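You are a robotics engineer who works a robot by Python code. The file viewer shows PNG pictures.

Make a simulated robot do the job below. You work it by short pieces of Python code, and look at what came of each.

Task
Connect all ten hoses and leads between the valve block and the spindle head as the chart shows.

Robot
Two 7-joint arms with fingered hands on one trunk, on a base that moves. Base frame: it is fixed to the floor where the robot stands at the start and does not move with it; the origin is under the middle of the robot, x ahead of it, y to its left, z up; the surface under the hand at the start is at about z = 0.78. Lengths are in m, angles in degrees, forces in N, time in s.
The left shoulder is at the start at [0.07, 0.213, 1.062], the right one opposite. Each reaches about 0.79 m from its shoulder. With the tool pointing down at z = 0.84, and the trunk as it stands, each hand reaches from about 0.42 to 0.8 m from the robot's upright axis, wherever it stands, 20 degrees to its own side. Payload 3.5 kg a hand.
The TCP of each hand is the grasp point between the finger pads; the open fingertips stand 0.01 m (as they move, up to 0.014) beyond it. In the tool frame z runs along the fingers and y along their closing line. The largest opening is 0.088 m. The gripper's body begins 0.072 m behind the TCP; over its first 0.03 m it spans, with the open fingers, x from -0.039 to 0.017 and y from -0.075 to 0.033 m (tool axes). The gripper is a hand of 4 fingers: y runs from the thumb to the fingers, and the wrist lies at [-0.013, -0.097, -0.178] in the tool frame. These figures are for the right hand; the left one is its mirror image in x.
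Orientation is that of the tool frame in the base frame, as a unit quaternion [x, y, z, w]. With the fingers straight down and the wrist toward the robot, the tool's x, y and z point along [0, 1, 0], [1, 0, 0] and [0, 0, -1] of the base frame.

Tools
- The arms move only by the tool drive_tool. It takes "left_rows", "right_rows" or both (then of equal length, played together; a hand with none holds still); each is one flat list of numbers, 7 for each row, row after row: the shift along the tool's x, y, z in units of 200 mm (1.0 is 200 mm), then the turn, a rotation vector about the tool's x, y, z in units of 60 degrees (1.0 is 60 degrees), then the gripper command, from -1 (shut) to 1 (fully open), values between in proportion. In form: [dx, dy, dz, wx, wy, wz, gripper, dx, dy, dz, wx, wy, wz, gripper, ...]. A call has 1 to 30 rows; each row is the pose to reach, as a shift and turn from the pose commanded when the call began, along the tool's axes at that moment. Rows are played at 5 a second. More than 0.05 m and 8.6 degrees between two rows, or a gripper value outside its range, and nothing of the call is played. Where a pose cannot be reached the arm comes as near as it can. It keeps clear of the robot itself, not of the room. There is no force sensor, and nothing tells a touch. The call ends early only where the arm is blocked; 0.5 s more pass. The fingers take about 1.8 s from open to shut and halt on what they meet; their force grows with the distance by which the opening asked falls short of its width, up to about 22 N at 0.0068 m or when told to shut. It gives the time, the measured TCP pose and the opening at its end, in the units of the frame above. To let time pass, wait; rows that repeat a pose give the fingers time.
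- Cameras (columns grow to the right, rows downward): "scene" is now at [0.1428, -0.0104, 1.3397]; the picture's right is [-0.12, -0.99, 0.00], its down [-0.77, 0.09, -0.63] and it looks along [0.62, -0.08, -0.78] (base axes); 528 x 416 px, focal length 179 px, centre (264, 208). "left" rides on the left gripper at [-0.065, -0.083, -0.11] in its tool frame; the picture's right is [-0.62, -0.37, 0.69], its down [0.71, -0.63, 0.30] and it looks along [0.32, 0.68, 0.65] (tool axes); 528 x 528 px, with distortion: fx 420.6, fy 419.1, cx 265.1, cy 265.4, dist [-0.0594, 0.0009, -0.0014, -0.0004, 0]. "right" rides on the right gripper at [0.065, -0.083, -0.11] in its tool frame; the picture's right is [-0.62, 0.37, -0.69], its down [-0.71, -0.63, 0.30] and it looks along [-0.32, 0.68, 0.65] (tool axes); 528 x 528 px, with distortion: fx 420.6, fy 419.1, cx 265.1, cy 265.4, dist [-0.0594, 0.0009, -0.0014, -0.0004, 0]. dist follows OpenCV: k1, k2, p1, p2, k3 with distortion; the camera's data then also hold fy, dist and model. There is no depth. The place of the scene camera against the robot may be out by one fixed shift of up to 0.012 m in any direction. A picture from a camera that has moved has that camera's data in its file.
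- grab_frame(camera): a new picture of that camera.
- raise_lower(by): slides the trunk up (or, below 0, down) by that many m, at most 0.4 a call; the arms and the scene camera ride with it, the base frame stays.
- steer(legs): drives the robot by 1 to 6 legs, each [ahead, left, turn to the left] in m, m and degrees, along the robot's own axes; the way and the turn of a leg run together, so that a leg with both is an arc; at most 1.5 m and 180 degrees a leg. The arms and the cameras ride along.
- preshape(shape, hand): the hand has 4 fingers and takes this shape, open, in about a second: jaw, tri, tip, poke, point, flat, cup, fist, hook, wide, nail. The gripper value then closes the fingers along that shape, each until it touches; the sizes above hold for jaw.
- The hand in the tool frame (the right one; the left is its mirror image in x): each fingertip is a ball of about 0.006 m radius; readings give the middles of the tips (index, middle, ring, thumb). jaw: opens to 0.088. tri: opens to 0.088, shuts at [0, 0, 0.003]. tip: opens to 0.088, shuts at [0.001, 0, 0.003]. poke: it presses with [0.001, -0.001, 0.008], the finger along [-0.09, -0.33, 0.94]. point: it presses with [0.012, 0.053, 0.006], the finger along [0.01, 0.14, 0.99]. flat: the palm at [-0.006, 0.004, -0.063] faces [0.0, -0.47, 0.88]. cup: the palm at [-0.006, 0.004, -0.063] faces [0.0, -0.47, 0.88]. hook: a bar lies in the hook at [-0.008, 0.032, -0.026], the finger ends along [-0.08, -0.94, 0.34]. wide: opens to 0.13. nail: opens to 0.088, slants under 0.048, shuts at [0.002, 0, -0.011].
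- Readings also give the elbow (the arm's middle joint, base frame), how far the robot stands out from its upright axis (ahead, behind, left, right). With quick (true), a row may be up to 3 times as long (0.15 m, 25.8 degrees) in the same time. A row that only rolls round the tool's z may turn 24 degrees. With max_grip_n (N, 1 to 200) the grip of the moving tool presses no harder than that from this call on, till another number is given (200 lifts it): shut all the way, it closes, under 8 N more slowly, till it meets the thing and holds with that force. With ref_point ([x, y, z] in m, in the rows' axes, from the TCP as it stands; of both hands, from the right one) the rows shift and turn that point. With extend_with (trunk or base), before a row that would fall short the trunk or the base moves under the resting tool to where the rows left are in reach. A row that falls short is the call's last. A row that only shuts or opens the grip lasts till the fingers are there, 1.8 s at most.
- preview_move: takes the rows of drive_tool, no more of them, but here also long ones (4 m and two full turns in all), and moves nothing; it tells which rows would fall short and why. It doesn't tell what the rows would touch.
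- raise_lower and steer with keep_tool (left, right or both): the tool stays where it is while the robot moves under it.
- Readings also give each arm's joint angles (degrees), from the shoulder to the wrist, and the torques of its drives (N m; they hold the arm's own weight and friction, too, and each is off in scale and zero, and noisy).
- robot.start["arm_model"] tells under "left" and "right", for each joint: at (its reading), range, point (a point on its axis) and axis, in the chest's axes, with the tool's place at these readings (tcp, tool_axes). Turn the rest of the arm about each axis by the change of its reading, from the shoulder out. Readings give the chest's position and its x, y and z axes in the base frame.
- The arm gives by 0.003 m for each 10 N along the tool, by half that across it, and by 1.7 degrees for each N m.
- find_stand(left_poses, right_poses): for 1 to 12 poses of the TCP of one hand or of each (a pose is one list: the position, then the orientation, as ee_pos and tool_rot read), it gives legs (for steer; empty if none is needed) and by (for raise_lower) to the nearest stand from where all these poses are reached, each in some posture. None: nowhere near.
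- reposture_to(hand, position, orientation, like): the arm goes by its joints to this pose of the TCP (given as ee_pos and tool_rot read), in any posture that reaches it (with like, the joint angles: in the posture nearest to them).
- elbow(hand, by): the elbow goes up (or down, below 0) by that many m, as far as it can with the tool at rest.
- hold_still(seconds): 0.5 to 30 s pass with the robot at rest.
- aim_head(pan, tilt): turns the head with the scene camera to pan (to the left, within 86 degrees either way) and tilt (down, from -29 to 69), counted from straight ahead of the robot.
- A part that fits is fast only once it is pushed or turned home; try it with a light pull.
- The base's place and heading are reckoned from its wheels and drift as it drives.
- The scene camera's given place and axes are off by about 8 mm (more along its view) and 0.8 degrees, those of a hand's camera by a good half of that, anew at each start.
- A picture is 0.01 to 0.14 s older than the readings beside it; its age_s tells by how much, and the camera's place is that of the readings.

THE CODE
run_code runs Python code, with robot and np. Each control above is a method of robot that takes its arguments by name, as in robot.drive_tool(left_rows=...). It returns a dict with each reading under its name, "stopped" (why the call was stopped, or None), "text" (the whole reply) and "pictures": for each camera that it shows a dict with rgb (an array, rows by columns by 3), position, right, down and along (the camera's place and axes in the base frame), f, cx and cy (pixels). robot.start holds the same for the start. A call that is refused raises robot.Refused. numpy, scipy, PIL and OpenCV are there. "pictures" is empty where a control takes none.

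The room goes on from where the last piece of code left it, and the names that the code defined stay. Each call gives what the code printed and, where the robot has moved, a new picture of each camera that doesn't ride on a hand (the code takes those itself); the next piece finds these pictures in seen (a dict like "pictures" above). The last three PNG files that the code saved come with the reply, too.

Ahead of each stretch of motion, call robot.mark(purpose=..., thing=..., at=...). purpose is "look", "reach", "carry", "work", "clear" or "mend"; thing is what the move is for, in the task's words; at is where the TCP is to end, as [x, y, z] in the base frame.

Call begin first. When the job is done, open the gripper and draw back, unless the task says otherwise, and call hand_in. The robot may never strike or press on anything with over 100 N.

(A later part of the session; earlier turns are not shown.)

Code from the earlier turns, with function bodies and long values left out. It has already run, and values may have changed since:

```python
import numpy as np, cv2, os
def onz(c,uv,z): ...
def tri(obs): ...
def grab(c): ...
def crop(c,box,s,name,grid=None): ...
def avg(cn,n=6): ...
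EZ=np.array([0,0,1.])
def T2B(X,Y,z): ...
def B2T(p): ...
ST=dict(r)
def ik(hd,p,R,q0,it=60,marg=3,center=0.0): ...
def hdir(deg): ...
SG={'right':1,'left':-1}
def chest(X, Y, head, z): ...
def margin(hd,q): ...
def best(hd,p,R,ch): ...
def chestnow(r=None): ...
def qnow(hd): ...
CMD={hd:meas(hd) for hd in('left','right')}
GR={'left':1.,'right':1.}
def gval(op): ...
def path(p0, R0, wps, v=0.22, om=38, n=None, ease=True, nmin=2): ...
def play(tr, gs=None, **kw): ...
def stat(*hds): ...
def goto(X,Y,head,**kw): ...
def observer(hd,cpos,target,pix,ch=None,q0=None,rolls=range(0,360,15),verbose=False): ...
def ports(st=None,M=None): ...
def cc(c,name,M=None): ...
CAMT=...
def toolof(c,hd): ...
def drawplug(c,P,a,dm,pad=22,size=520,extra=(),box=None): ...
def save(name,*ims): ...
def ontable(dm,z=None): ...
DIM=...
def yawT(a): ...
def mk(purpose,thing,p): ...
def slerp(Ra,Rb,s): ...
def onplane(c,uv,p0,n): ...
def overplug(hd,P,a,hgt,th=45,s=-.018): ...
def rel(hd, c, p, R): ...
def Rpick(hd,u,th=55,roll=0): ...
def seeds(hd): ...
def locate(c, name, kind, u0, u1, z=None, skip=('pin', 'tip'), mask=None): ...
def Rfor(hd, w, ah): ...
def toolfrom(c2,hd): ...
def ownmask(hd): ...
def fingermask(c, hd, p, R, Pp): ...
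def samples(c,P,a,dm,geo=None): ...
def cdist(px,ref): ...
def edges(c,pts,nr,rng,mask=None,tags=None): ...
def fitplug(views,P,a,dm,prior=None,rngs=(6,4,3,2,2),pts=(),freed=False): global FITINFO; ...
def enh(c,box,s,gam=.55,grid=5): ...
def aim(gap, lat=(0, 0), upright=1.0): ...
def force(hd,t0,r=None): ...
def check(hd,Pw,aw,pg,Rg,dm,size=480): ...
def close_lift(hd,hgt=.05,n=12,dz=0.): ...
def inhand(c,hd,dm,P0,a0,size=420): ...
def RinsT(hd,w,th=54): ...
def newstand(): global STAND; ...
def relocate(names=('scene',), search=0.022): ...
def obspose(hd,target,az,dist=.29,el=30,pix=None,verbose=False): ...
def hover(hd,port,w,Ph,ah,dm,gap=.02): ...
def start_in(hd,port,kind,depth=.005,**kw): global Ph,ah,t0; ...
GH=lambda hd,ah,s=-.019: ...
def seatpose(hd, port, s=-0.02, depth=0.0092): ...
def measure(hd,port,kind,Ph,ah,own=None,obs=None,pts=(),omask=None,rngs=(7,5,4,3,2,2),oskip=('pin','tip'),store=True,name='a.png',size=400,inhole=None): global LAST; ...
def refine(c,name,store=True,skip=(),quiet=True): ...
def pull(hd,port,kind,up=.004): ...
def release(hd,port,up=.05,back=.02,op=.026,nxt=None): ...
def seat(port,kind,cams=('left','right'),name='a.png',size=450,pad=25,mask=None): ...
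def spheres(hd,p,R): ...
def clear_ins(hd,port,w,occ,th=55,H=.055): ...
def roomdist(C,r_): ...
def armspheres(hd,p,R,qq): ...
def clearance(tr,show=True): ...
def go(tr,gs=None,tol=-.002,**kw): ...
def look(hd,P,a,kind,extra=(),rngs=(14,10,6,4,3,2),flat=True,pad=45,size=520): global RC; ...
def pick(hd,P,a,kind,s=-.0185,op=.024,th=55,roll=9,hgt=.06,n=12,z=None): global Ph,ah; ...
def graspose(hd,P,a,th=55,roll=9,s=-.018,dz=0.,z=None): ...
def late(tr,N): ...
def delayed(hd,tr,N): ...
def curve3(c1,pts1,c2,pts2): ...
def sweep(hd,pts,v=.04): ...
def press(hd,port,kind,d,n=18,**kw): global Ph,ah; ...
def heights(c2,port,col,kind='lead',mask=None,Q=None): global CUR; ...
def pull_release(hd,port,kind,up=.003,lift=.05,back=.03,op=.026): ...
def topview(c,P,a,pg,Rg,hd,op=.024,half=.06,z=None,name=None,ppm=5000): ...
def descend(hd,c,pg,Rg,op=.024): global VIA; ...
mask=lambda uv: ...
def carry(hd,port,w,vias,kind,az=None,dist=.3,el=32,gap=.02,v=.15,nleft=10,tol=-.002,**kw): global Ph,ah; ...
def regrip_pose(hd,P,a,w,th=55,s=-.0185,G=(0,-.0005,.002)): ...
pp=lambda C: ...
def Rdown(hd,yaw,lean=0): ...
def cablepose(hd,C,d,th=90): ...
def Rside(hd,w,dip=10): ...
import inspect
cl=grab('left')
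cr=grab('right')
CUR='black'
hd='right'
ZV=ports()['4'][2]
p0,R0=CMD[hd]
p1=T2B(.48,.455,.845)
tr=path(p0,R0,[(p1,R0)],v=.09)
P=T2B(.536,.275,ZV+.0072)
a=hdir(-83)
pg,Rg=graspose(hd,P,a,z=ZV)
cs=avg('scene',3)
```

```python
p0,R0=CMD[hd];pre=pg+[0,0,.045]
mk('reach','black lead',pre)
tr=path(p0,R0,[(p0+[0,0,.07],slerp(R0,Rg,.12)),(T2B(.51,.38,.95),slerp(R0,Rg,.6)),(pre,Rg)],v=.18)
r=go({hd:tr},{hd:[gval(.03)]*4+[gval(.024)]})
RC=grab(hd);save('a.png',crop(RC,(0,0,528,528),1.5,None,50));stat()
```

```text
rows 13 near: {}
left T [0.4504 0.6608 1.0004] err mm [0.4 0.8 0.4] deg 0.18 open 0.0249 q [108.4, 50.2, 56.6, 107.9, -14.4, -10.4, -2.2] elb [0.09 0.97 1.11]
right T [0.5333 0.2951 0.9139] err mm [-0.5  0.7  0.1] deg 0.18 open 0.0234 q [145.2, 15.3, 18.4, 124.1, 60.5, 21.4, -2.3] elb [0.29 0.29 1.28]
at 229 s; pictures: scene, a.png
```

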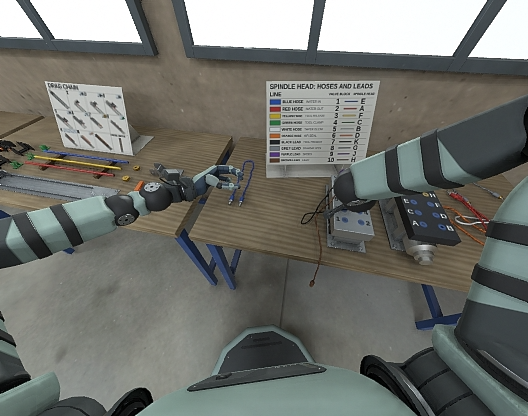

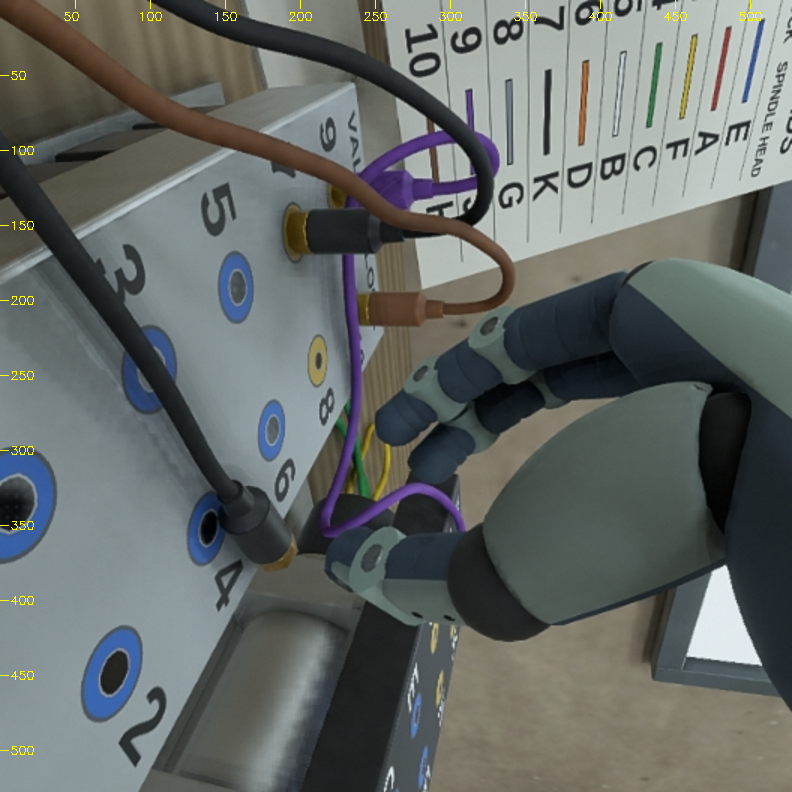

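```python
c2=refine(RC,hd)
P,a,im=locate(RC,hd,'lead',(160,337),(183,366),z=ZV)
P2,a2=fitplug([(c2,None,['pin','tip'])],P,a,DIM['lead'],ontable(DIM['lead'],ZV),rngs=(5,3,2,2));print(B2T(P2),yawT(a2),a2[2],FITINFO)
pg,Rg=graspose(hd,P,a,z=ZV);print(B2T(pg),best(hd,pg,Rg,chestnow())[0])
save('a.png',im,drawplug(c2,P2,a2,DIM['lead'],20,400));topview(cc(RC,hd),P,a,pg,Rg,hd,z=ZV,name='b.png');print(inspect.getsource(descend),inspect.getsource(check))
```

```text
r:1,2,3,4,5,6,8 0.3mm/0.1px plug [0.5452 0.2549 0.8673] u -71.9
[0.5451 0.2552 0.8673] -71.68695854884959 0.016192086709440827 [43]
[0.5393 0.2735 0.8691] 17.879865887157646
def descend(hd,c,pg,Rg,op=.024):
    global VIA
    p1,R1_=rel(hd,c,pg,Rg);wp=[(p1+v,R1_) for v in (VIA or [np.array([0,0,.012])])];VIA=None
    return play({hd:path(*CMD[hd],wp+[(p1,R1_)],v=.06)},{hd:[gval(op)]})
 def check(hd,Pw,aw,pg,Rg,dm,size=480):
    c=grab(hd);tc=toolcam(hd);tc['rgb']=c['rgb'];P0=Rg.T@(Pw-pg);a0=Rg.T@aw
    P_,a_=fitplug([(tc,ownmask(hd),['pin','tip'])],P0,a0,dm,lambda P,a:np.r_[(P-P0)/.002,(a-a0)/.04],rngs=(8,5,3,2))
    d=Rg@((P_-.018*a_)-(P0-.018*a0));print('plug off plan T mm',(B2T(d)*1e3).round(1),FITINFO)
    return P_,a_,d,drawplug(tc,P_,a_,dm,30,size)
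at 229 s; pictures: a.png, b.png
```

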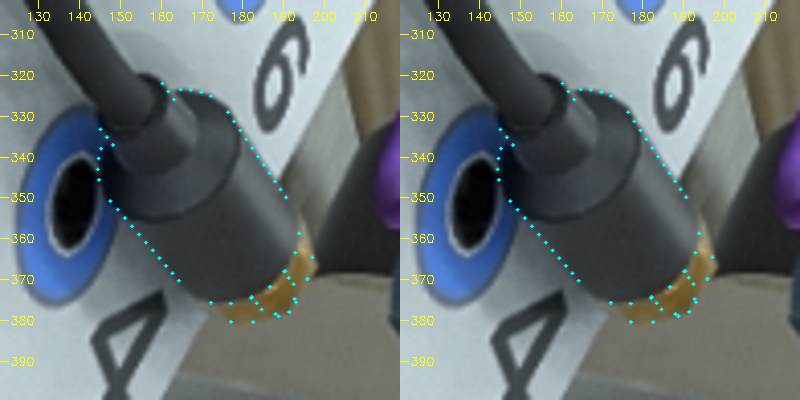

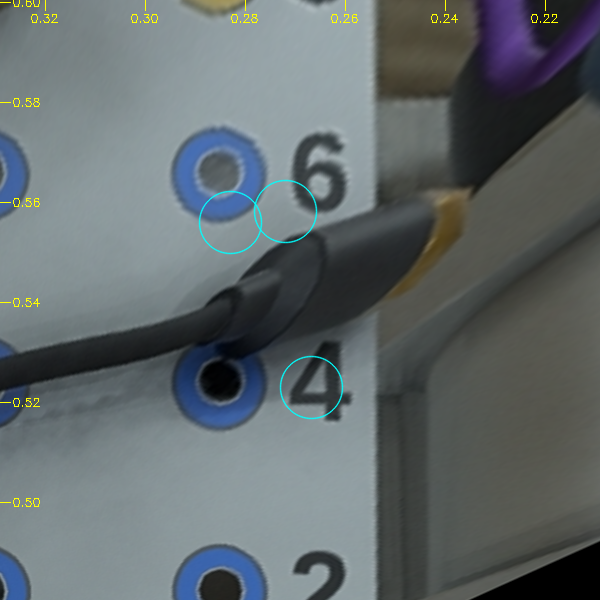

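```python
for w in (45,60,75,90): print(w,round(clear_ins(hd,'K',w,['J'])*1e3,1),best(hd,*hover(hd,'K',w,np.array([-.015,0,.013]),np.array([-.82,0,.57]),DIM['lead']),chestnow())[0])
pick(hd,P,a,'lead',s=-.018,z=ZV,hgt=.05)
```

```text
45 26.6 53.543165573717566
60 31.2 54.1694161175722
75 35.8 43.741703006040986
90 37.6 None
Traceback (most recent call last):
  File "code117", line 3, in <module>
    pick(hd,P,a,'lead',s=-.018,z=ZV,hgt=.05)
    ~~~~^^^^^^^^^^^^^^^^^^^^^^^^^^^^^^^^^^^^
  File "code56", line 4, in pick
    descend(hd,RC,pg,Rg,op);Ph,ah,d,im=check(hd,P,a,pg,Rg,dm,400)
                                       ~~~~~^^^^^^^^^^^^^^^^^^^^^
  File "code42", line 9, in check
    c=grab(hd);tc=toolcam(hd);tc['rgb']=c['rgb'];P0=Rg.T@(Pw-pg);a0=Rg.T@aw
                  ~~~~~~~^^^^
  File "code14", line 20, in toolcam
    t,Rc=CAMT[hd];c={k:v for k,v in R0.items() if k!='rgb'};c['position']=t;c['right'],c['down'],c['along']=Rc.T;return cc(c,hd,M)
                                    ^^^^^^^^
AttributeError: 'numpy.ndarray' object has no attribute 'items'. Did you mean: 'item'?
at 231 s; pictures: scene
```

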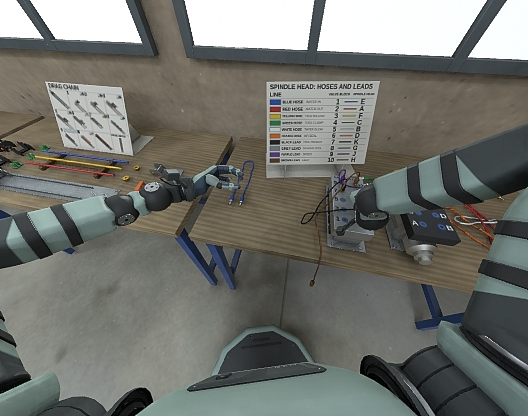

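```python
import types,dis
def gl(co):
    s={i.argval for i in dis.get_instructions(co) if i.opname in('LOAD_GLOBAL',)}
    for k in co.co_consts:
        if isinstance(k,types.CodeType): s|=gl(k)
    return s
use={}
for n_,f_ in list(globals().items()):
    if isinstance(f_,types.FunctionType) and f_.__code__.co_filename.startswith('code'):
        for g_ in gl(f_.__code__):
            if g_ in globals() and not callable(globals()[g_]) and not isinstance(globals()[g_],types.ModuleType): use.setdefault(g_,[]).append(n_)
print({k:v[:3] for k,v in use.items()})
CAM0={k:v for k,v in RC.items() if k!='rgb'}
def toolcam(hd,M=None):
    t,Rc=CAMT[hd];c=dict(CAM0);c['position']=t;c['right'],c['down'],c['along']=Rc.T;return cc(c,hd,M)
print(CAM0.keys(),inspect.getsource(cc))
Ph,ah,d,im=check(hd,P,a,pg,Rg,DIM['lead'],500);save('a.png',im)
```

```text
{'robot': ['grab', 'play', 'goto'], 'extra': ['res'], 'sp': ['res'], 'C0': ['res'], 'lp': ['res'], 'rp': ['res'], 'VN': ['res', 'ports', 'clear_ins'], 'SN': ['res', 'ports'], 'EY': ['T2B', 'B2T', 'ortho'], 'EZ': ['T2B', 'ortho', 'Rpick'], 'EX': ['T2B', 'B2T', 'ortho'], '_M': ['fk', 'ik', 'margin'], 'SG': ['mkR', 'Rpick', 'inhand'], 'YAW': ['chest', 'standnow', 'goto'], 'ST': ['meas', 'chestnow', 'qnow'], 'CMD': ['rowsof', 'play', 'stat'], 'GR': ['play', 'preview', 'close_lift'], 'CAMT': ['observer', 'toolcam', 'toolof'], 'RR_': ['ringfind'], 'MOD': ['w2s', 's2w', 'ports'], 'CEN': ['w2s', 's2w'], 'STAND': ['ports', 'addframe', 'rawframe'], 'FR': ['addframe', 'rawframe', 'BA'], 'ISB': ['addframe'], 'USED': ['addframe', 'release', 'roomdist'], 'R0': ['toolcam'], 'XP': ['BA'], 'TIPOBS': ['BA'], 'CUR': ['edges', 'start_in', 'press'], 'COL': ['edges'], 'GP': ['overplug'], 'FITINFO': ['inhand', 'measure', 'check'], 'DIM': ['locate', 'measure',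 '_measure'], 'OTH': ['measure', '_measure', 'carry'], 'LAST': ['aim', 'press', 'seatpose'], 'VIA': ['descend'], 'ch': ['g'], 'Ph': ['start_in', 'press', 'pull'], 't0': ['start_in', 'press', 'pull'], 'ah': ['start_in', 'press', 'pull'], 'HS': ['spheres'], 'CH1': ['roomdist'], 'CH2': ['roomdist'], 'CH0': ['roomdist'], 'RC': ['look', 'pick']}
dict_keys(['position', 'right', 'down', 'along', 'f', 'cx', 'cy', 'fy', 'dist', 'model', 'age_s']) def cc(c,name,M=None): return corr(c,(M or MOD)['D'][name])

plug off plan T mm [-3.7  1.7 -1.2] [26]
at 231 s; pictures: a.png
```

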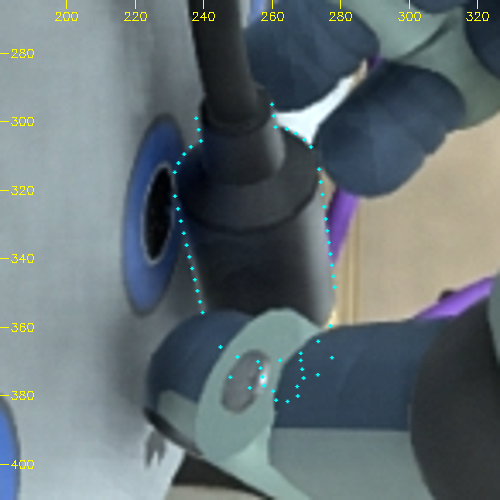

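```python
c=grab(hd);c1=cc(c,hd)
P3,a3=fitplug([(c1,ownmask(hd),['pin','tip'])],P,a,DIM['lead'],ontable(DIM['lead'],ZV),rngs=(8,5,3,2))
print(B2T(P3),yawT(a3),B2T(P3-.018*a3-(P-.018*a))*1e3,FITINFO, B2T(onz(c1,(226,325),ZV)),B2T(ports()['4']))
pt,Rt=toolof(c,hd);print(B2T(pt-pg)*1e3)
save('a.png',drawplug(c1,P3,a3,DIM['lead'],40,500,extra=[ports()['4']]),drawplug(c1,P,a,DIM['lead'],40,500))
```

```text
[0.5436 0.26   0.8686] -64.85618292714652 [-3.5851  4.3138  1.2231] [31] [0.5318 0.2802 0.8594] [0.5296 0.2789 0.8594]
[-0.1689  2.1195  2.8445]
at 231 s; pictures: a.png
```

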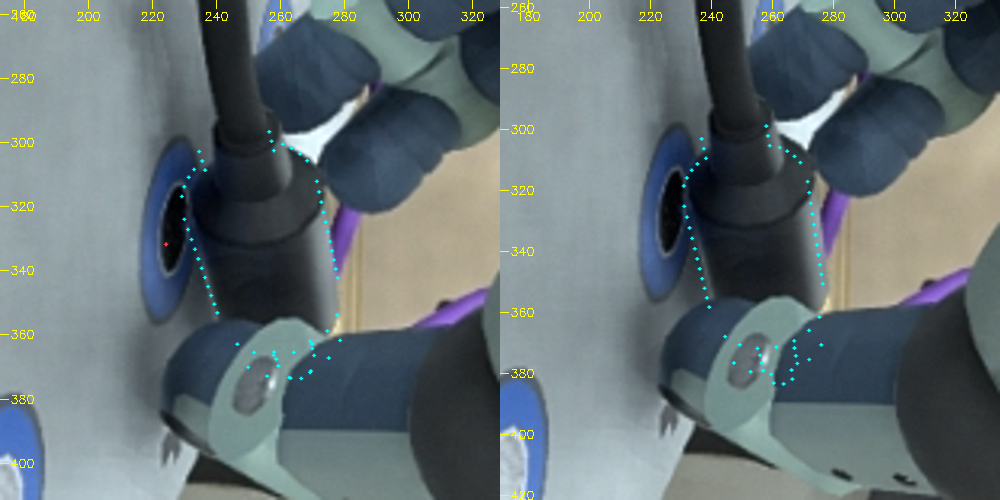

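```python
def closelift(hd,cor,Rg,kind,hgt=.05,n=12):
    global Ph,ah
    dm=DIM[kind];p1,R1_=CMD[hd];cor=np.array(cor,float);mv=np.linalg.norm(cor)>.0008;p1=p1+cor*mv
    r=play({hd:[(p1,R1_)]*(2 if mv else 1)},{hd:[GR[hd],-1] if mv else [-1]},max_grip_n=n)
    mk('carry',CUR+' '+kind,p1+[0,0,hgt])
    r=play({hd:[(p1,R1_)]+path(p1,R1_,[(p1+[0,0,hgt],R1_)],v=.09)});print('opening',r[hd+'_opening'])
    Ph,ah,im2=inhand(grab(hd),hd,dm,Ph-Rg.T@cor*mv,ah,400);save('a.png',im2)
closelift(hd,-a*.0015+[0,0,-.0012],Rg,'lead')
```

```text
opening 0.0055
axis at grip [ 1.7 -2.7  6.5] theta 50.0 [22]
at 234 s; pictures: scene, a.png
```

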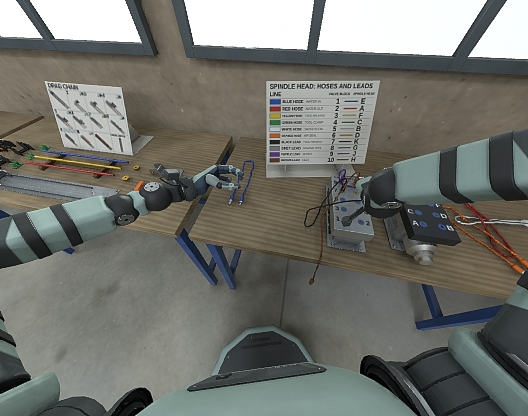

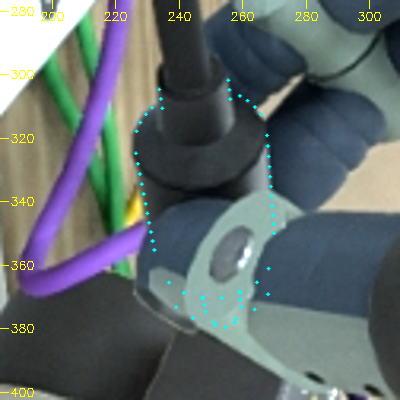

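```python
print([k for k in ST if 'right' in k]);
for k in ST:
    if 'right' in k and 'tip' in k: print(k,ST[k])
print(Ph*1e3,ah)
c=avg(hd,3);save('a.png',enh(c,(200,250,340,390),6,.6,20));cl=avg('left',3);save('b.png',cl['rgb'])
```

```text
['right_ee_pos', 'right_tool_rot', 'right_opening', 'right_shape', 'right_fingertips', 'right_joint angles', 'right_joint torques', 'right_elbow', "right joints allow a turn about the tool's z of"]
right_fingertips [[0.0086, 0.008, 0.0037], [-0.0066, 0.006, 0.0037], [-0.0212, -0.0036, -0.055], [-0.0006, -0.0126, 0.0021]]
[-12.1248  -1.9143  18.1016] [-0.7653  0.045   0.6421]
at 234 s; pictures: a.png, b.png
```

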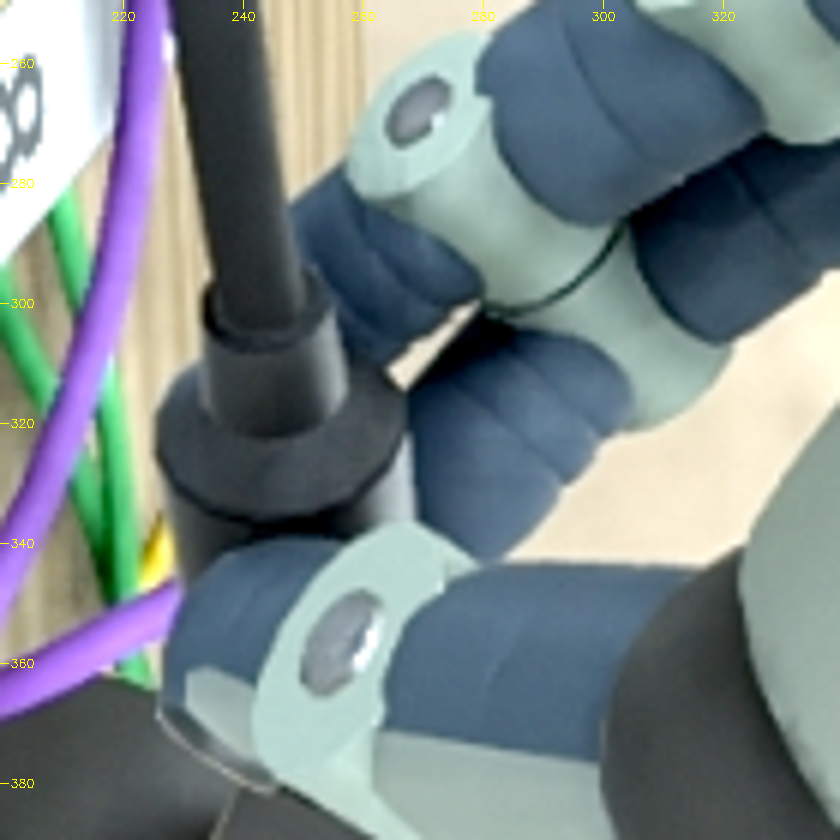

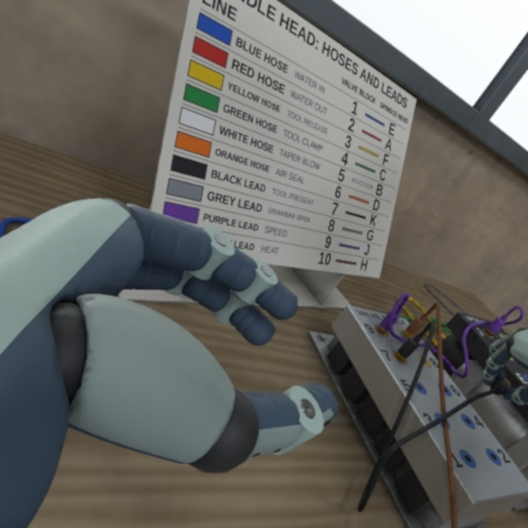

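```python
print(B2T(ports()['K']))
carry(hd,'K',60,[(T2B(.565,.22,.975),.35),(T2B(.63,.10,.975),.85)],'lead',az=147,dist=.31,el=30)
```

```text
[0.6627 0.069  0.8955]
Traceback (most recent call last):
  File "code122", line 3, in <module>
    carry(hd,'K',60,[(T2B(.565,.22,.975),.35),(T2B(.63,.10,.975),.85)],'lead',az=147,dist=.31,el=30)
    ~~~~~^^^^^^^^^^^^^^^^^^^^^^^^^^^^^^^^^^^^^^^^^^^^^^^^^^^^^^^^^^^^^^^^^^^^^^^^^^^^^^^^^^^^^^^^^^^
  File "code72", line 8, in carry
    o=OTH[hd];tr[o]=delayed(o,path(*CMD[o],[obspose(o,Q+[0,0,.015],az,dist,el)],n=nleft),len(pr))
                                            ~~~~~~~^^^^^^^^^^^^^^^^^^^^^^^^^^^
  File "code46", line 5, in obspose
    return observer(hd,cp,target,pix or((395,235) if hd=='left' else (135,235)),verbose=verbose)
  File "code11", line 17, in observer
    return max(out,key=lambda a:a[0])[1:3]
           ~~~^^^^^^^^^^^^^^^^^^^^^^^
ValueError: max() iterable argument is empty
at 234 s; pictures: none, as the robot has not moved
```

```python
Q=ports()['K']
for az in (125,135,145,155):
  for dist in (.31,.36,.42):
    for el in (25,32):
        try:
            p_,R_=obspose('left',Q+[0,0,.015],az,dist,el);print(az,dist,el,B2T(p_),round(best('left',p_,R_,chestnow())[0],1))
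        except Exception as e: print(az,dist,el,None)
```

```text
125 0.31 25 None
125 0.31 32 None
125 0.36 25 None
125 0.36 32 None
125 0.42 25 [0.505  0.2943 0.9783] 11.8
125 0.42 32 [0.5131 0.2874 1.0114] 6.2
135 0.31 25 None
135 0.31 32 None
135 0.36 25 None
135 0.36 32 None
135 0.42 25 [0.4754 0.2702 0.9791] 8.8
135 0.42 32 [0.4846 0.2643 1.0125] 3.8
145 0.31 25 None
145 0.31 32 None
145 0.36 25 None
145 0.36 32 None
145 0.42 25 [0.4619 0.2524 0.9899] 3.0
145 0.42 32 None
155 0.31 25 None
155 0.31 32 None
155 0.36 25 None
155 0.36 32 None
155 0.42 25 None
155 0.42 32 None
at 234 s; pictures: none, as the robot has not moved
```

```python
import time
AH55=lambda hd:np.array([-np.sin(np.radians(55))*SG[hd],0,np.cos(np.radians(55))])
def inspose(hd,port,w,th=55):
    a_h=np.array([-np.sin(np.radians(th))*SG[hd],0,np.cos(np.radians(th))]);R=Rfor(hd,w,a_h);return ports()[port]-R@(np.array([0,0,.003])+.018*a_h),R
def mg(hd,p,R,ch,q0=None):
    q,e=ik(hd,ch[1].T@(p-ch[0]),ch[1].T@R,qnow(hd) if q0 is None else q0,center=.5)
    return round(margin(hd,q)) if e<1e-3 else -99
def obsm(hd,target,az,dist,el,ch,pix=None):
    cp=target+dist*(hdir(az)*np.cos(np.radians(el))+EZ*np.sin(np.radians(el)));pix=pix or((395,235) if hd=='left' else (135,235))
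    try: p,R=observer(hd,cp,target,pix,ch,rolls=range(0,360,20))
    except ValueError: return -99
    return mg(hd,p,R,ch)
t_=time.time()
for st in [(0.02,.3,17),(0.05,.25,10),(0.08,.2,10),(0.08,.2,-5),(.1,.12,5),(0.05,.25,-5)]:
    ch_=chest(*st,1.06);o=[]
    for port,w in [('K',60),('G',60),('8',65),('H',65),('5',60),('B',75)]:
        o.append((port,mg('right',*inspose('right',port,w),ch_),obsm('left',ports()[port]+[0,0,.015],w+82,.31,30,ch_)))
    print(st,o,round(time.time()-t_))
```

```text
(0.02, 0.3, 17) [('K', 34, 23), ('G', 20, 35), ('8', 22, 26), ('H', 25, 22), ('5', 17, 25), ('B', 8, 9)] 2
(0.05, 0.25, 10) [('K', 28, 36), ('G', 16, 22), ('8', 25, 15), ('H', 20, 19), ('5', 24, 12), ('B', -99, 14)] 4
(0.08, 0.2, 10) [('K', 19, 25), ('G', 10, 13), ('8', 25, 11), ('H', 11, 8), ('5', 15, 12), ('B', -99, 12)] 7
(0.08, 0.2, -5) [('K', 32, 12), ('G', 23, 4), ('8', 32, 5), ('H', 23, 6), ('5', 15, 5), ('B', -99, 9)] 9
(0.1, 0.12, 5) [('K', 21, 14), ('G', 15, 5), ('8', 25, 14), ('H', 12, 6), ('5', 3, 20), ('B', -99, -99)] 12
(0.05, 0.25, -5) [('K', 40, 18), ('G', 29, 5), ('8', 39, 3), ('H', 32, 7), ('5', 27, 3), ('B', 8, 11)] 14
at 234 s; pictures: none, as the robot has not moved
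```

```python
p0,Rc0=CMD[hd];ph,Ri=hover(hd,'K',60,Ph,ah,DIM['lead'])
p1=T2B(.55,.27,.99);mk('carry','black lead to port K',ph)
tr=path(p0,Rc0,[(p1,slerp(Rc0,Ri,.6))],v=.12)
r=go({hd:tr});print(r['right_opening'])
r=goto(.01,.31,16);newstand();relocate(('scene',));stat()
save('a.png',grab('left')['rgb'],grab('right')['rgb'])
```

```text
rows 10 near: {}
0.0052
stand [ 0.013  0.31  16.6    1.059] offset [-2.7  1.2  0.1  0.1  0.1  6.1] [['1', '2', 'A', 'B', 'C', 'D', 'E', 'F', 'G']] res 0.3
left T [0.5052 0.4805 1.0027] err mm [0. 0. 0.] deg 0.0 open 0.0249 q [107.1, 50.7, 58.8, 107.8, -12.8, -10.6, -2.7] elb [0.15 0.79 1.11]
right T [0.5989 0.0902 0.9908] err mm [0. 0. 0.] deg 0.0 open 0.0049 q [170.9, 67.5, 24.2, 121.1, 60.0, 15.9, -12.8] elb [ 0.26 -0.12  1.18]
at 239 s; pictures: scene, a.png
```

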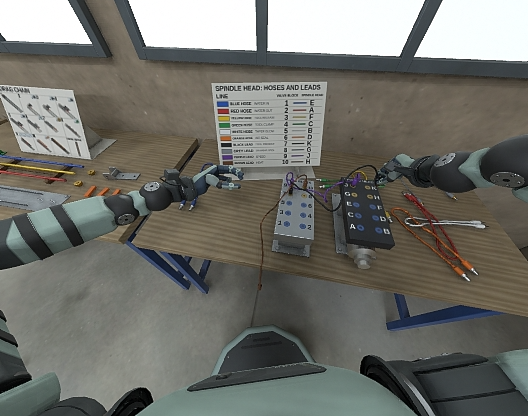

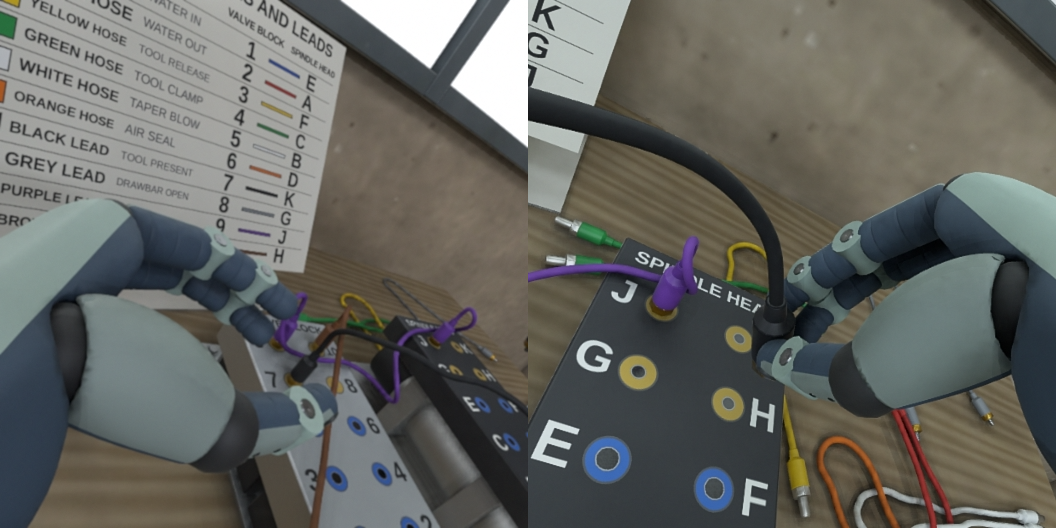

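```python
Ph,ah,im2=inhand(grab(hd),hd,DIM['lead'],Ph,ah,400)
carry(hd,'K',60,[],'lead',az=142,dist=.31,el=30,nleft=11)
```

```text
axis at grip [ 3.  -2.8  7.4] theta 41.4 [25]
rows 11 near: {}
opening 0.005
r:G,H,K 0.8mm/0.1px l:C,D,E,F,G,H,K 0.7mm/0.2px tip-port T mm [-2.8 -0.5 17.1] nut gap 27.1 tilt [-4.8  2.6] in hand [-9.3 -3.7 21.7] [-0.666 -0.056  0.744] [22, 36]
at 242 s; pictures: scene, a.png, b.png
```

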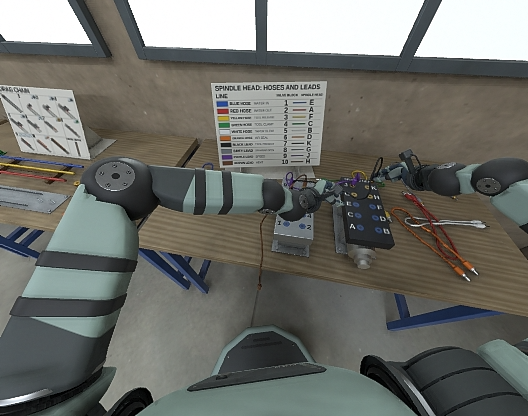

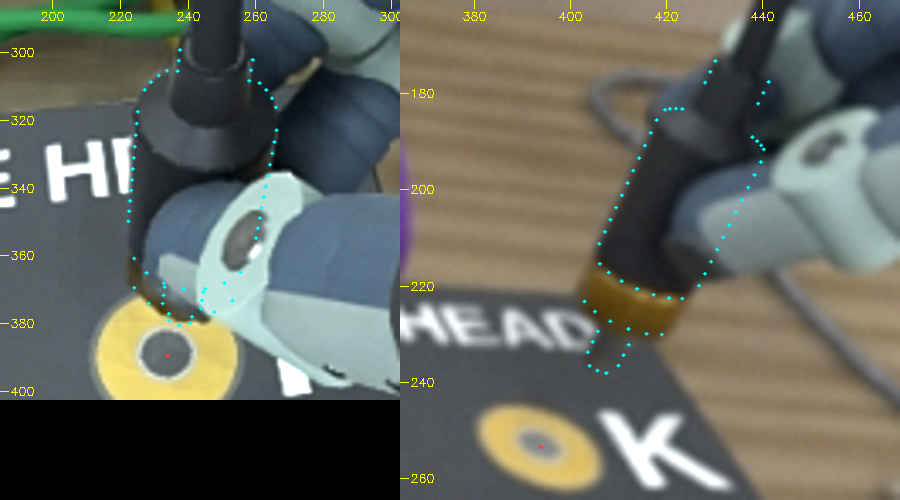

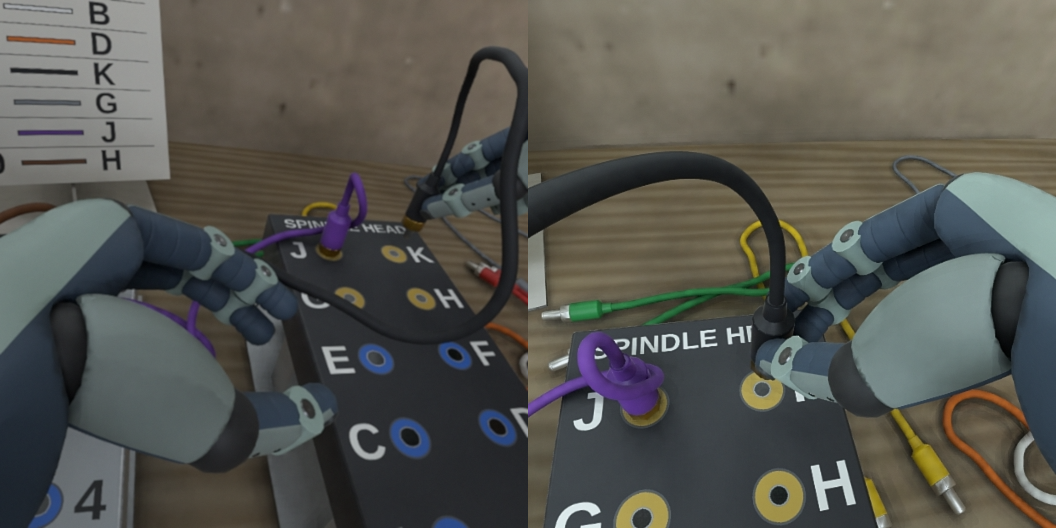

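```python
start_in(hd,'K','lead',depth=.005)
```

```text
F [-2.7 -2.6  5.1] 0.005
r:G,H,K 1.4mm/0.2px l:C,D,E,F,G,H,K 0.6mm/0.2px tip-port T mm [-0.6  0.5 -1.7] nut gap 8.3 tilt [-2.5  2.3] in hand [-7.6 -4.2 21.4] [-0.656 -0.114  0.746] [23, 34]
at 244 s; pictures: scene, a.png
```

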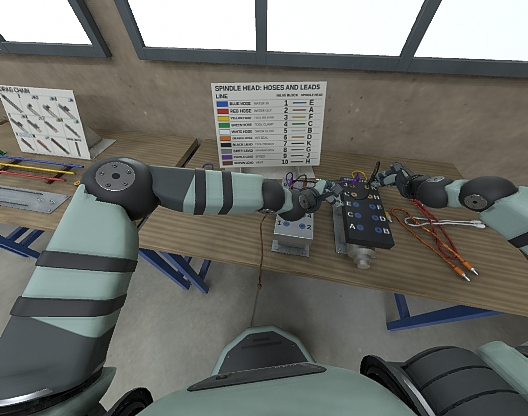

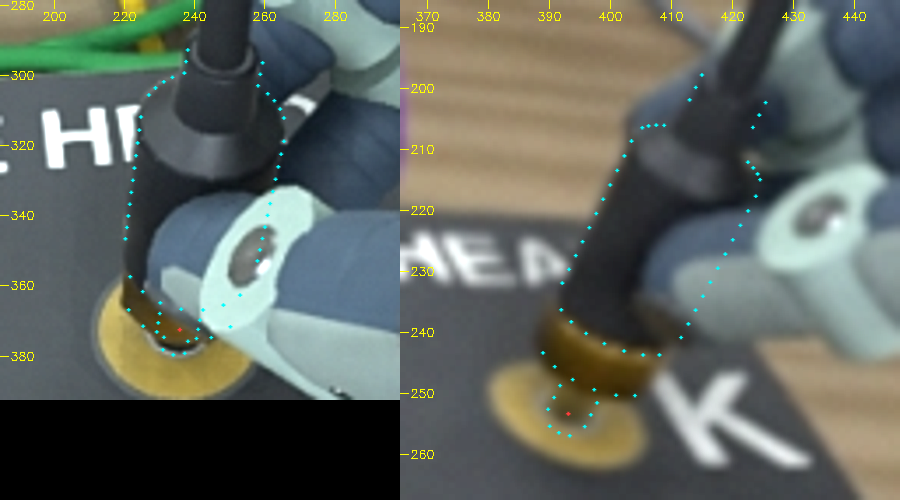

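```python
press(hd,'K','lead',.009,n=15)
```

```text
F [-7.  -2.  11.8] 0.0022
r:G,H,K 1.4mm/0.1px l:C,D,E,F,H,K 1.8mm/0.1px tip-port T mm [ -0.5   0.2 -12.8] nut gap -2.8 tilt [-2.4  1.5] in hand [-12.2  -3.6  26. ] [-0.669 -0.107  0.735] [6, 17]
give [-1.2 -2.   4.2]
at 245 s; pictures: scene, a.png
```

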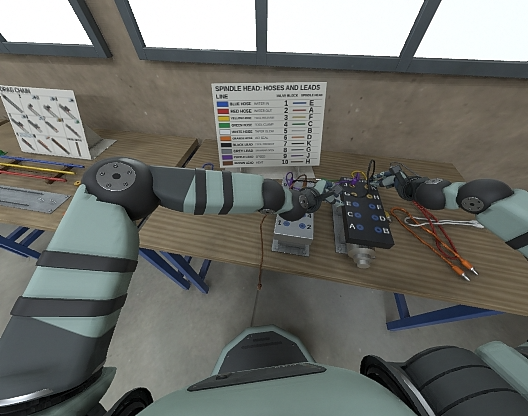

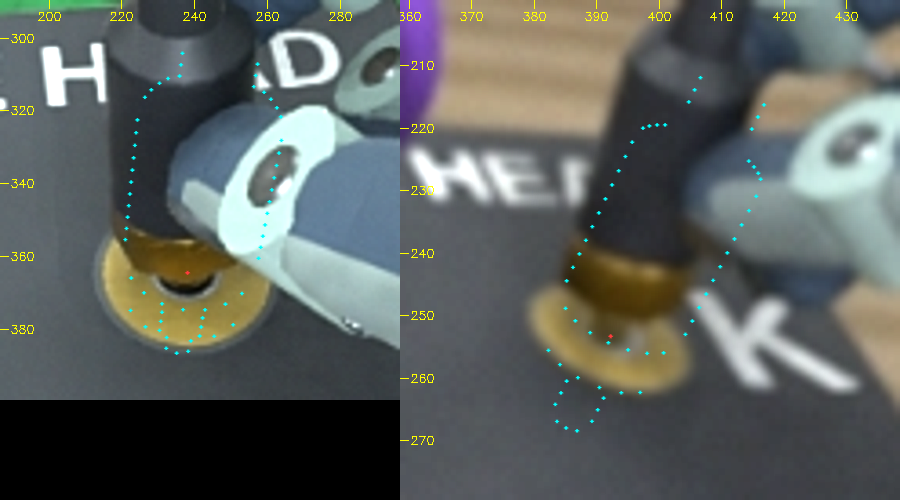

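```python
Q=ports()['K'];co,cb=LAST['co'],LAST['cb'];dm=DIM['lead']
own=avg('right',3);obs=avg('left',3)
Pf,_=tri([(co,(236,354)),(cb,(394.5,246.5))]) if False else (None,None)
A1=tri([(co,(237,356)),(cb,(394,247.5))]);A2=tri([(co,(237,299)),(cb,(402,210))]);print(A1,A2)
save('a.png',enh(own,(190,250,340,400),3.5,.6,20),enh(obs,(360,170,460,270),5.25,.6,10));print(ST['right_fingertips'])
```

```text
(array([ 0.654 , -0.129 ,  0.9006]), [np.float64(9.436109410186806e-05), np.float64(9.436109410165401e-05)]) (array([ 0.6615, -0.1301,  0.9264]), [np.float64(0.000855024668161331), np.float64(0.0008550246681611433)])
[[0.0106, 0.0092, 0.0051], [-0.0079, -0.0043, -0.0013], [-0.0212, -0.0028, -0.0553], [0.0018, -0.0056, 0.0001]]
at 245 s; pictures: a.png
```

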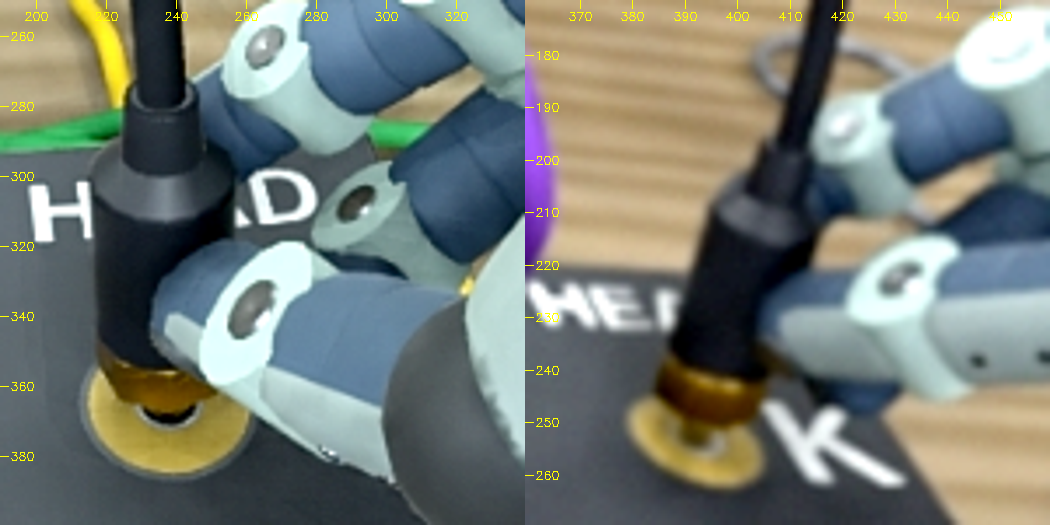

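```python
co=refine(own,'right',False);cb=refine(obs,'left',False)
a0=(A1[0]-A2[0]);a0/=np.linalg.norm(a0);p,R=toolfrom(co,hd)
fm=fingermask(cb,hd,p,R,A1[0]-.015*a0)
P,a=fitplug([(co,ownmask(hd),['pin','tip']),(cb,fm,['pin','tip'])],A1[0]+.001*a0,a0,dm,None,rngs=(5,4,3,2,2))
print('gap',(P[2]-Q[2])*1e3,'at mouth',B2T(P+a*(Q[2]-P[2])/a[2]-Q)*1e3,'tilt',np.degrees(B2T(a)[:2]),FITINFO,'in hand',R.T@(P-.018*a-p)*1e3,R.T@a)
print('tips over block',[(p+R@np.array(t))[2]-Q[2] for t in ST['right_fingertips']])
save('a.png',drawplug(co,P,a,dm,25,450,extra=[Q]),drawplug(cb,P,a,dm,14,450,extra=[Q]))
```

```text
r:G,H,K 1.4mm/0.2px l:C,D,E,F,H,K 1.8mm/0.1px gap 7.853846660489161 at mouth [-1.6759  1.2267  0.    ] tilt [-9.6755 -2.2487] [22, 37] in hand [ 9.3954 -0.8186  7.3312] [-0.7489 -0.1765  0.6387]
tips over block [np.float64(0.028607965246513545), np.float64(0.020142051295727104), np.float64(0.0511817992764364), np.float64(0.025549275492131818)]
at 245 s; pictures: a.png
```

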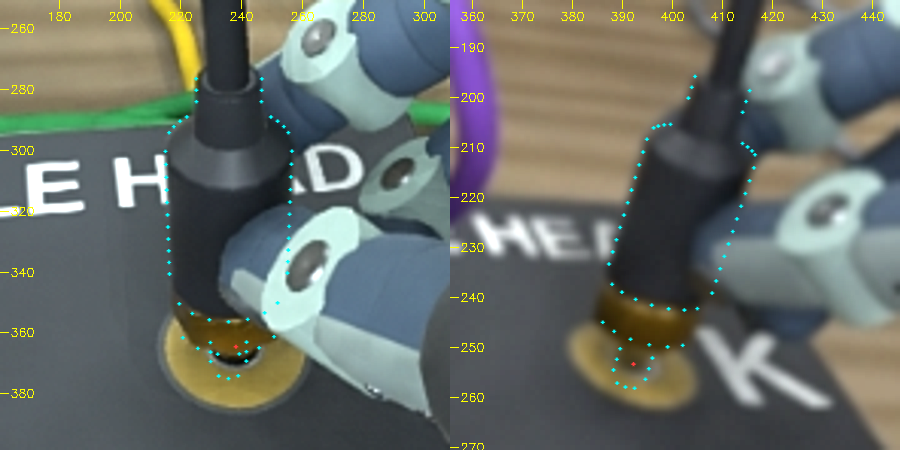

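```python
save('a.png',crop(own,(0,0,528,528),1.4,None,50));save('b.png',crop(obs,(0,0,528,528),1.4,None,50));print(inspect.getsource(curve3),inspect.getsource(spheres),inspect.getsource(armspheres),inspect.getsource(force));stat()
```

```text
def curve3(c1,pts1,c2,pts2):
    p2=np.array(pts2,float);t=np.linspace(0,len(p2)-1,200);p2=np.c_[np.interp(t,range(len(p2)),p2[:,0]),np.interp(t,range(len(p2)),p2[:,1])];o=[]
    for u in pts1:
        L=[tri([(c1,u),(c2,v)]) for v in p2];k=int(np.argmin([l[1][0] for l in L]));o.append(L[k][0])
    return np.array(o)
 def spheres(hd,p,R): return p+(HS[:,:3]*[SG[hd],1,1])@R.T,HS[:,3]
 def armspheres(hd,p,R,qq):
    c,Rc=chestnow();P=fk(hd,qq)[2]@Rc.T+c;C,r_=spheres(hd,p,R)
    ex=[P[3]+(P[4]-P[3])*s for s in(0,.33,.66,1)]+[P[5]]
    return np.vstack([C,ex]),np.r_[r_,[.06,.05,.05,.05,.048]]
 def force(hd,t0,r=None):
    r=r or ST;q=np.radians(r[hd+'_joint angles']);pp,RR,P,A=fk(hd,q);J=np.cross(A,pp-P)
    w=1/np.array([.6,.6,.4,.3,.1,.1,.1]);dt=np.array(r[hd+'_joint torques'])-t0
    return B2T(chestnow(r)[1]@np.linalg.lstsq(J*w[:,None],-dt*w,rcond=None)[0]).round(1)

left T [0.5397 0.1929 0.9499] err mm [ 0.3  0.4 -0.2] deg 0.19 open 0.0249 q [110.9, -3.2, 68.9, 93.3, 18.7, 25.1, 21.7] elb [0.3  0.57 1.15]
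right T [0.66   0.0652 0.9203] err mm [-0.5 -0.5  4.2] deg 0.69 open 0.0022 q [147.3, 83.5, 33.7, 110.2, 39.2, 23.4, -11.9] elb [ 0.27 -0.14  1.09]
at 245 s; pictures: a.png, b.png
```

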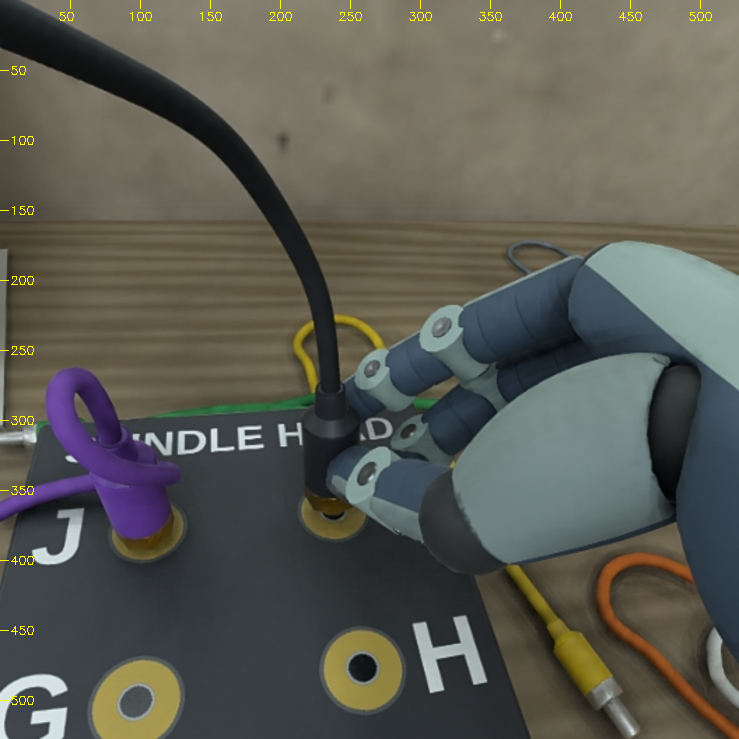

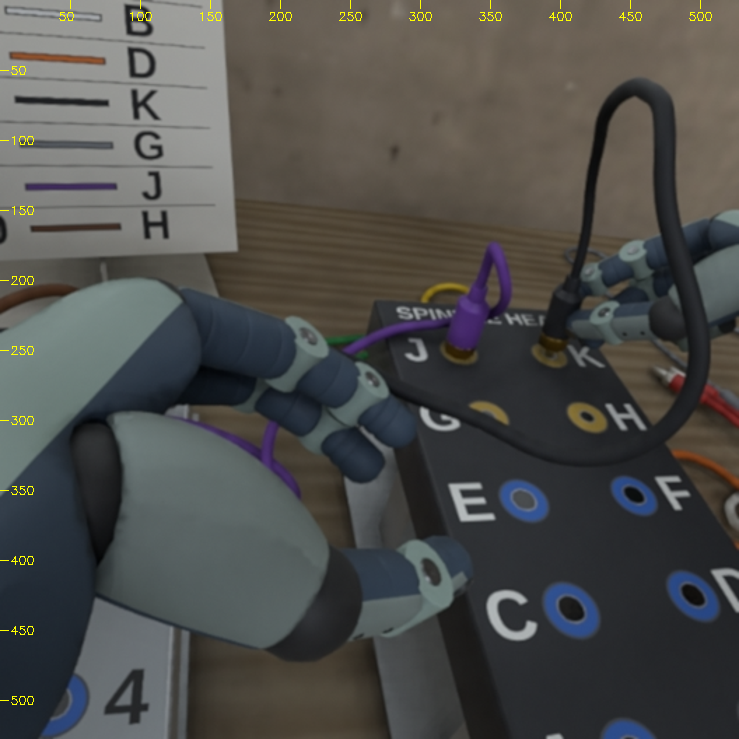

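```python
C3=curve3(co,[(235,275),(233,240),(226,205),(205,165),(180,122),(150,88),(100,62),(50,38),(5,17)],cb,[(408,195),(417,170),(422,135),(430,95),(443,70),(457,62),(472,75),(475,120),(482,170),(495,220),(499,260),(480,305),(440,325),(400,325),(350,305),(300,285),(275,272)])
print(np.array([B2T(c) for c in C3]).round(4))
SR=armspheres('right',*CMD['right'],qnow('right'))
for w in (-30,-45,-60,-75,-90):
  for dip in (10,25):
    R_=Rside('left',w,dip);p_=C3[2]+[0,0,.0];m_,q_=best('left',p_,R_,chestnow())
    if m_ is None: print(w,dip,None);continue
    SL=armspheres('left',p_,R_,q_);d_=(np.linalg.norm(SL[0][:,None]-SR[0][None],axis=2)-SL[1][:,None]-SR[1][None]).min()
    print(w,dip,round(m_),round(d_*1e3),{k:round(v*1e3) for k,v in roomdist(*SL).items() if v<.04})
```

```text
[[0.6139 0.0863 0.9921]
 [0.6709 0.0762 0.9523]
 [0.6713 0.0791 0.9656]
 [0.6242 0.0902 1.0051]
 [0.6635 0.0923 0.9943]
 [0.6252 0.0975 1.0161]
 [0.647  0.1061 1.0119]
 [0.6384 0.1115 1.0179]
 [0.6325 0.1152 1.022 ]]
-30 10 None
-30 25 None
-45 10 None
-45 25 None
-60 10 None
-60 25 None
-75 10 None
-75 25 None
-90 10 None
-90 25 None
at 245 s; pictures: none, as the robot has not moved
```

```python
am=(a-EZ)/np.linalg.norm(a-EZ);Pm=Q-am*.0075/abs(am[2])
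pg,Rg,Ph0,ah0=regrip_pose(hd,Pm,am,60,th=55,s=-.0175,G=(0,-.0005,.0015))
pc=CMD[hd][0]+[0,0,.003];Rc_=CMD[hd][1]
off=B2T(p-pc);print('tool (registered) - unloaded cmd',off*1e3,'move',B2T(pg-p)*1e3)
p2=pc+(pg-p);R2=Rg@R.T@Rc_
mk('mend','black lead, new grip in port K',p2)
tr=[(pc-[0,0,.001],Rc_),(pc,Rc_),(pc,Rc_)]+path(pc,Rc_,[(p2,R2)],n=3,ease=False)
r=play({hd:tr},{hd:[gval(.012),gval(.022)]})
own=grab('right');obs=grab('left');save('a.png',enh(own,(170,230,340,400),3,.6,20),enh(obs,(350,160,470,280),4.25,.6,10))
```

```text
tool (registered) - unloaded cmd [-1.2099 -2.0428  1.147 ] move [5.0055 7.4127 1.0995]
at 248 s; pictures: scene, a.png
```

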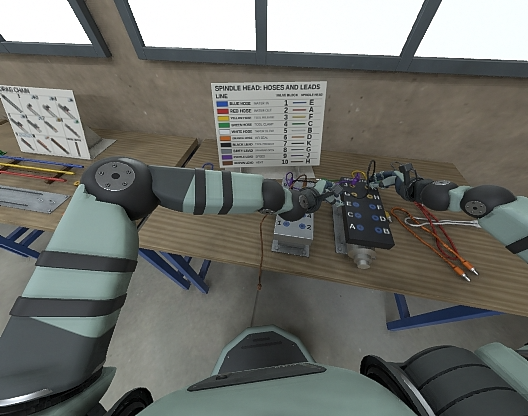

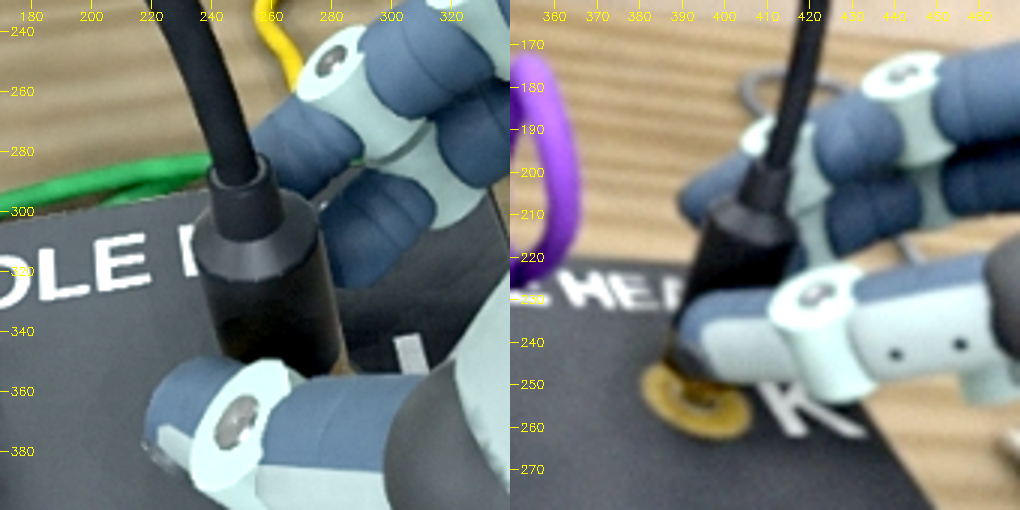

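```python
co=refine(own,'right',False);cb=refine(obs,'left',False);p,R=toolfrom(co,hd)
fm=fingermask(cb,hd,p,R,Pm-.018*am)
P,a=fitplug([(co,ownmask(hd),['pin','tip','nut','ring']),(cb,fm,['pin','tip'])],Pm,am,dm,lambda P,a:np.r_[(P+a*(Q[2]-P[2])/a[2]-Q)[:2]/.0005],rngs=(6,4,3,2,2))
print('gap',(P[2]-Q[2])*1e3,'tilt',np.degrees(B2T(a)[:2]),FITINFO,'in hand',R.T@(P-.018*a-p)*1e3,R.T@a)
save('a.png',drawplug(co,P,a,dm,25,450,extra=[Q]),drawplug(cb,P,a,dm,14,450,extra=[Q]))
```

```text
r:G,H 0.9mm/0.0px l:C,D,E,F,G,H,K 1.2mm/0.5px gap 7.206403707949338 tilt [-5.4631 -4.2526] [32, 31] in hand [ 3.5898 -0.6852  0.5044] [-0.8422  0.0215  0.5387]
at 248 s; pictures: a.png
```

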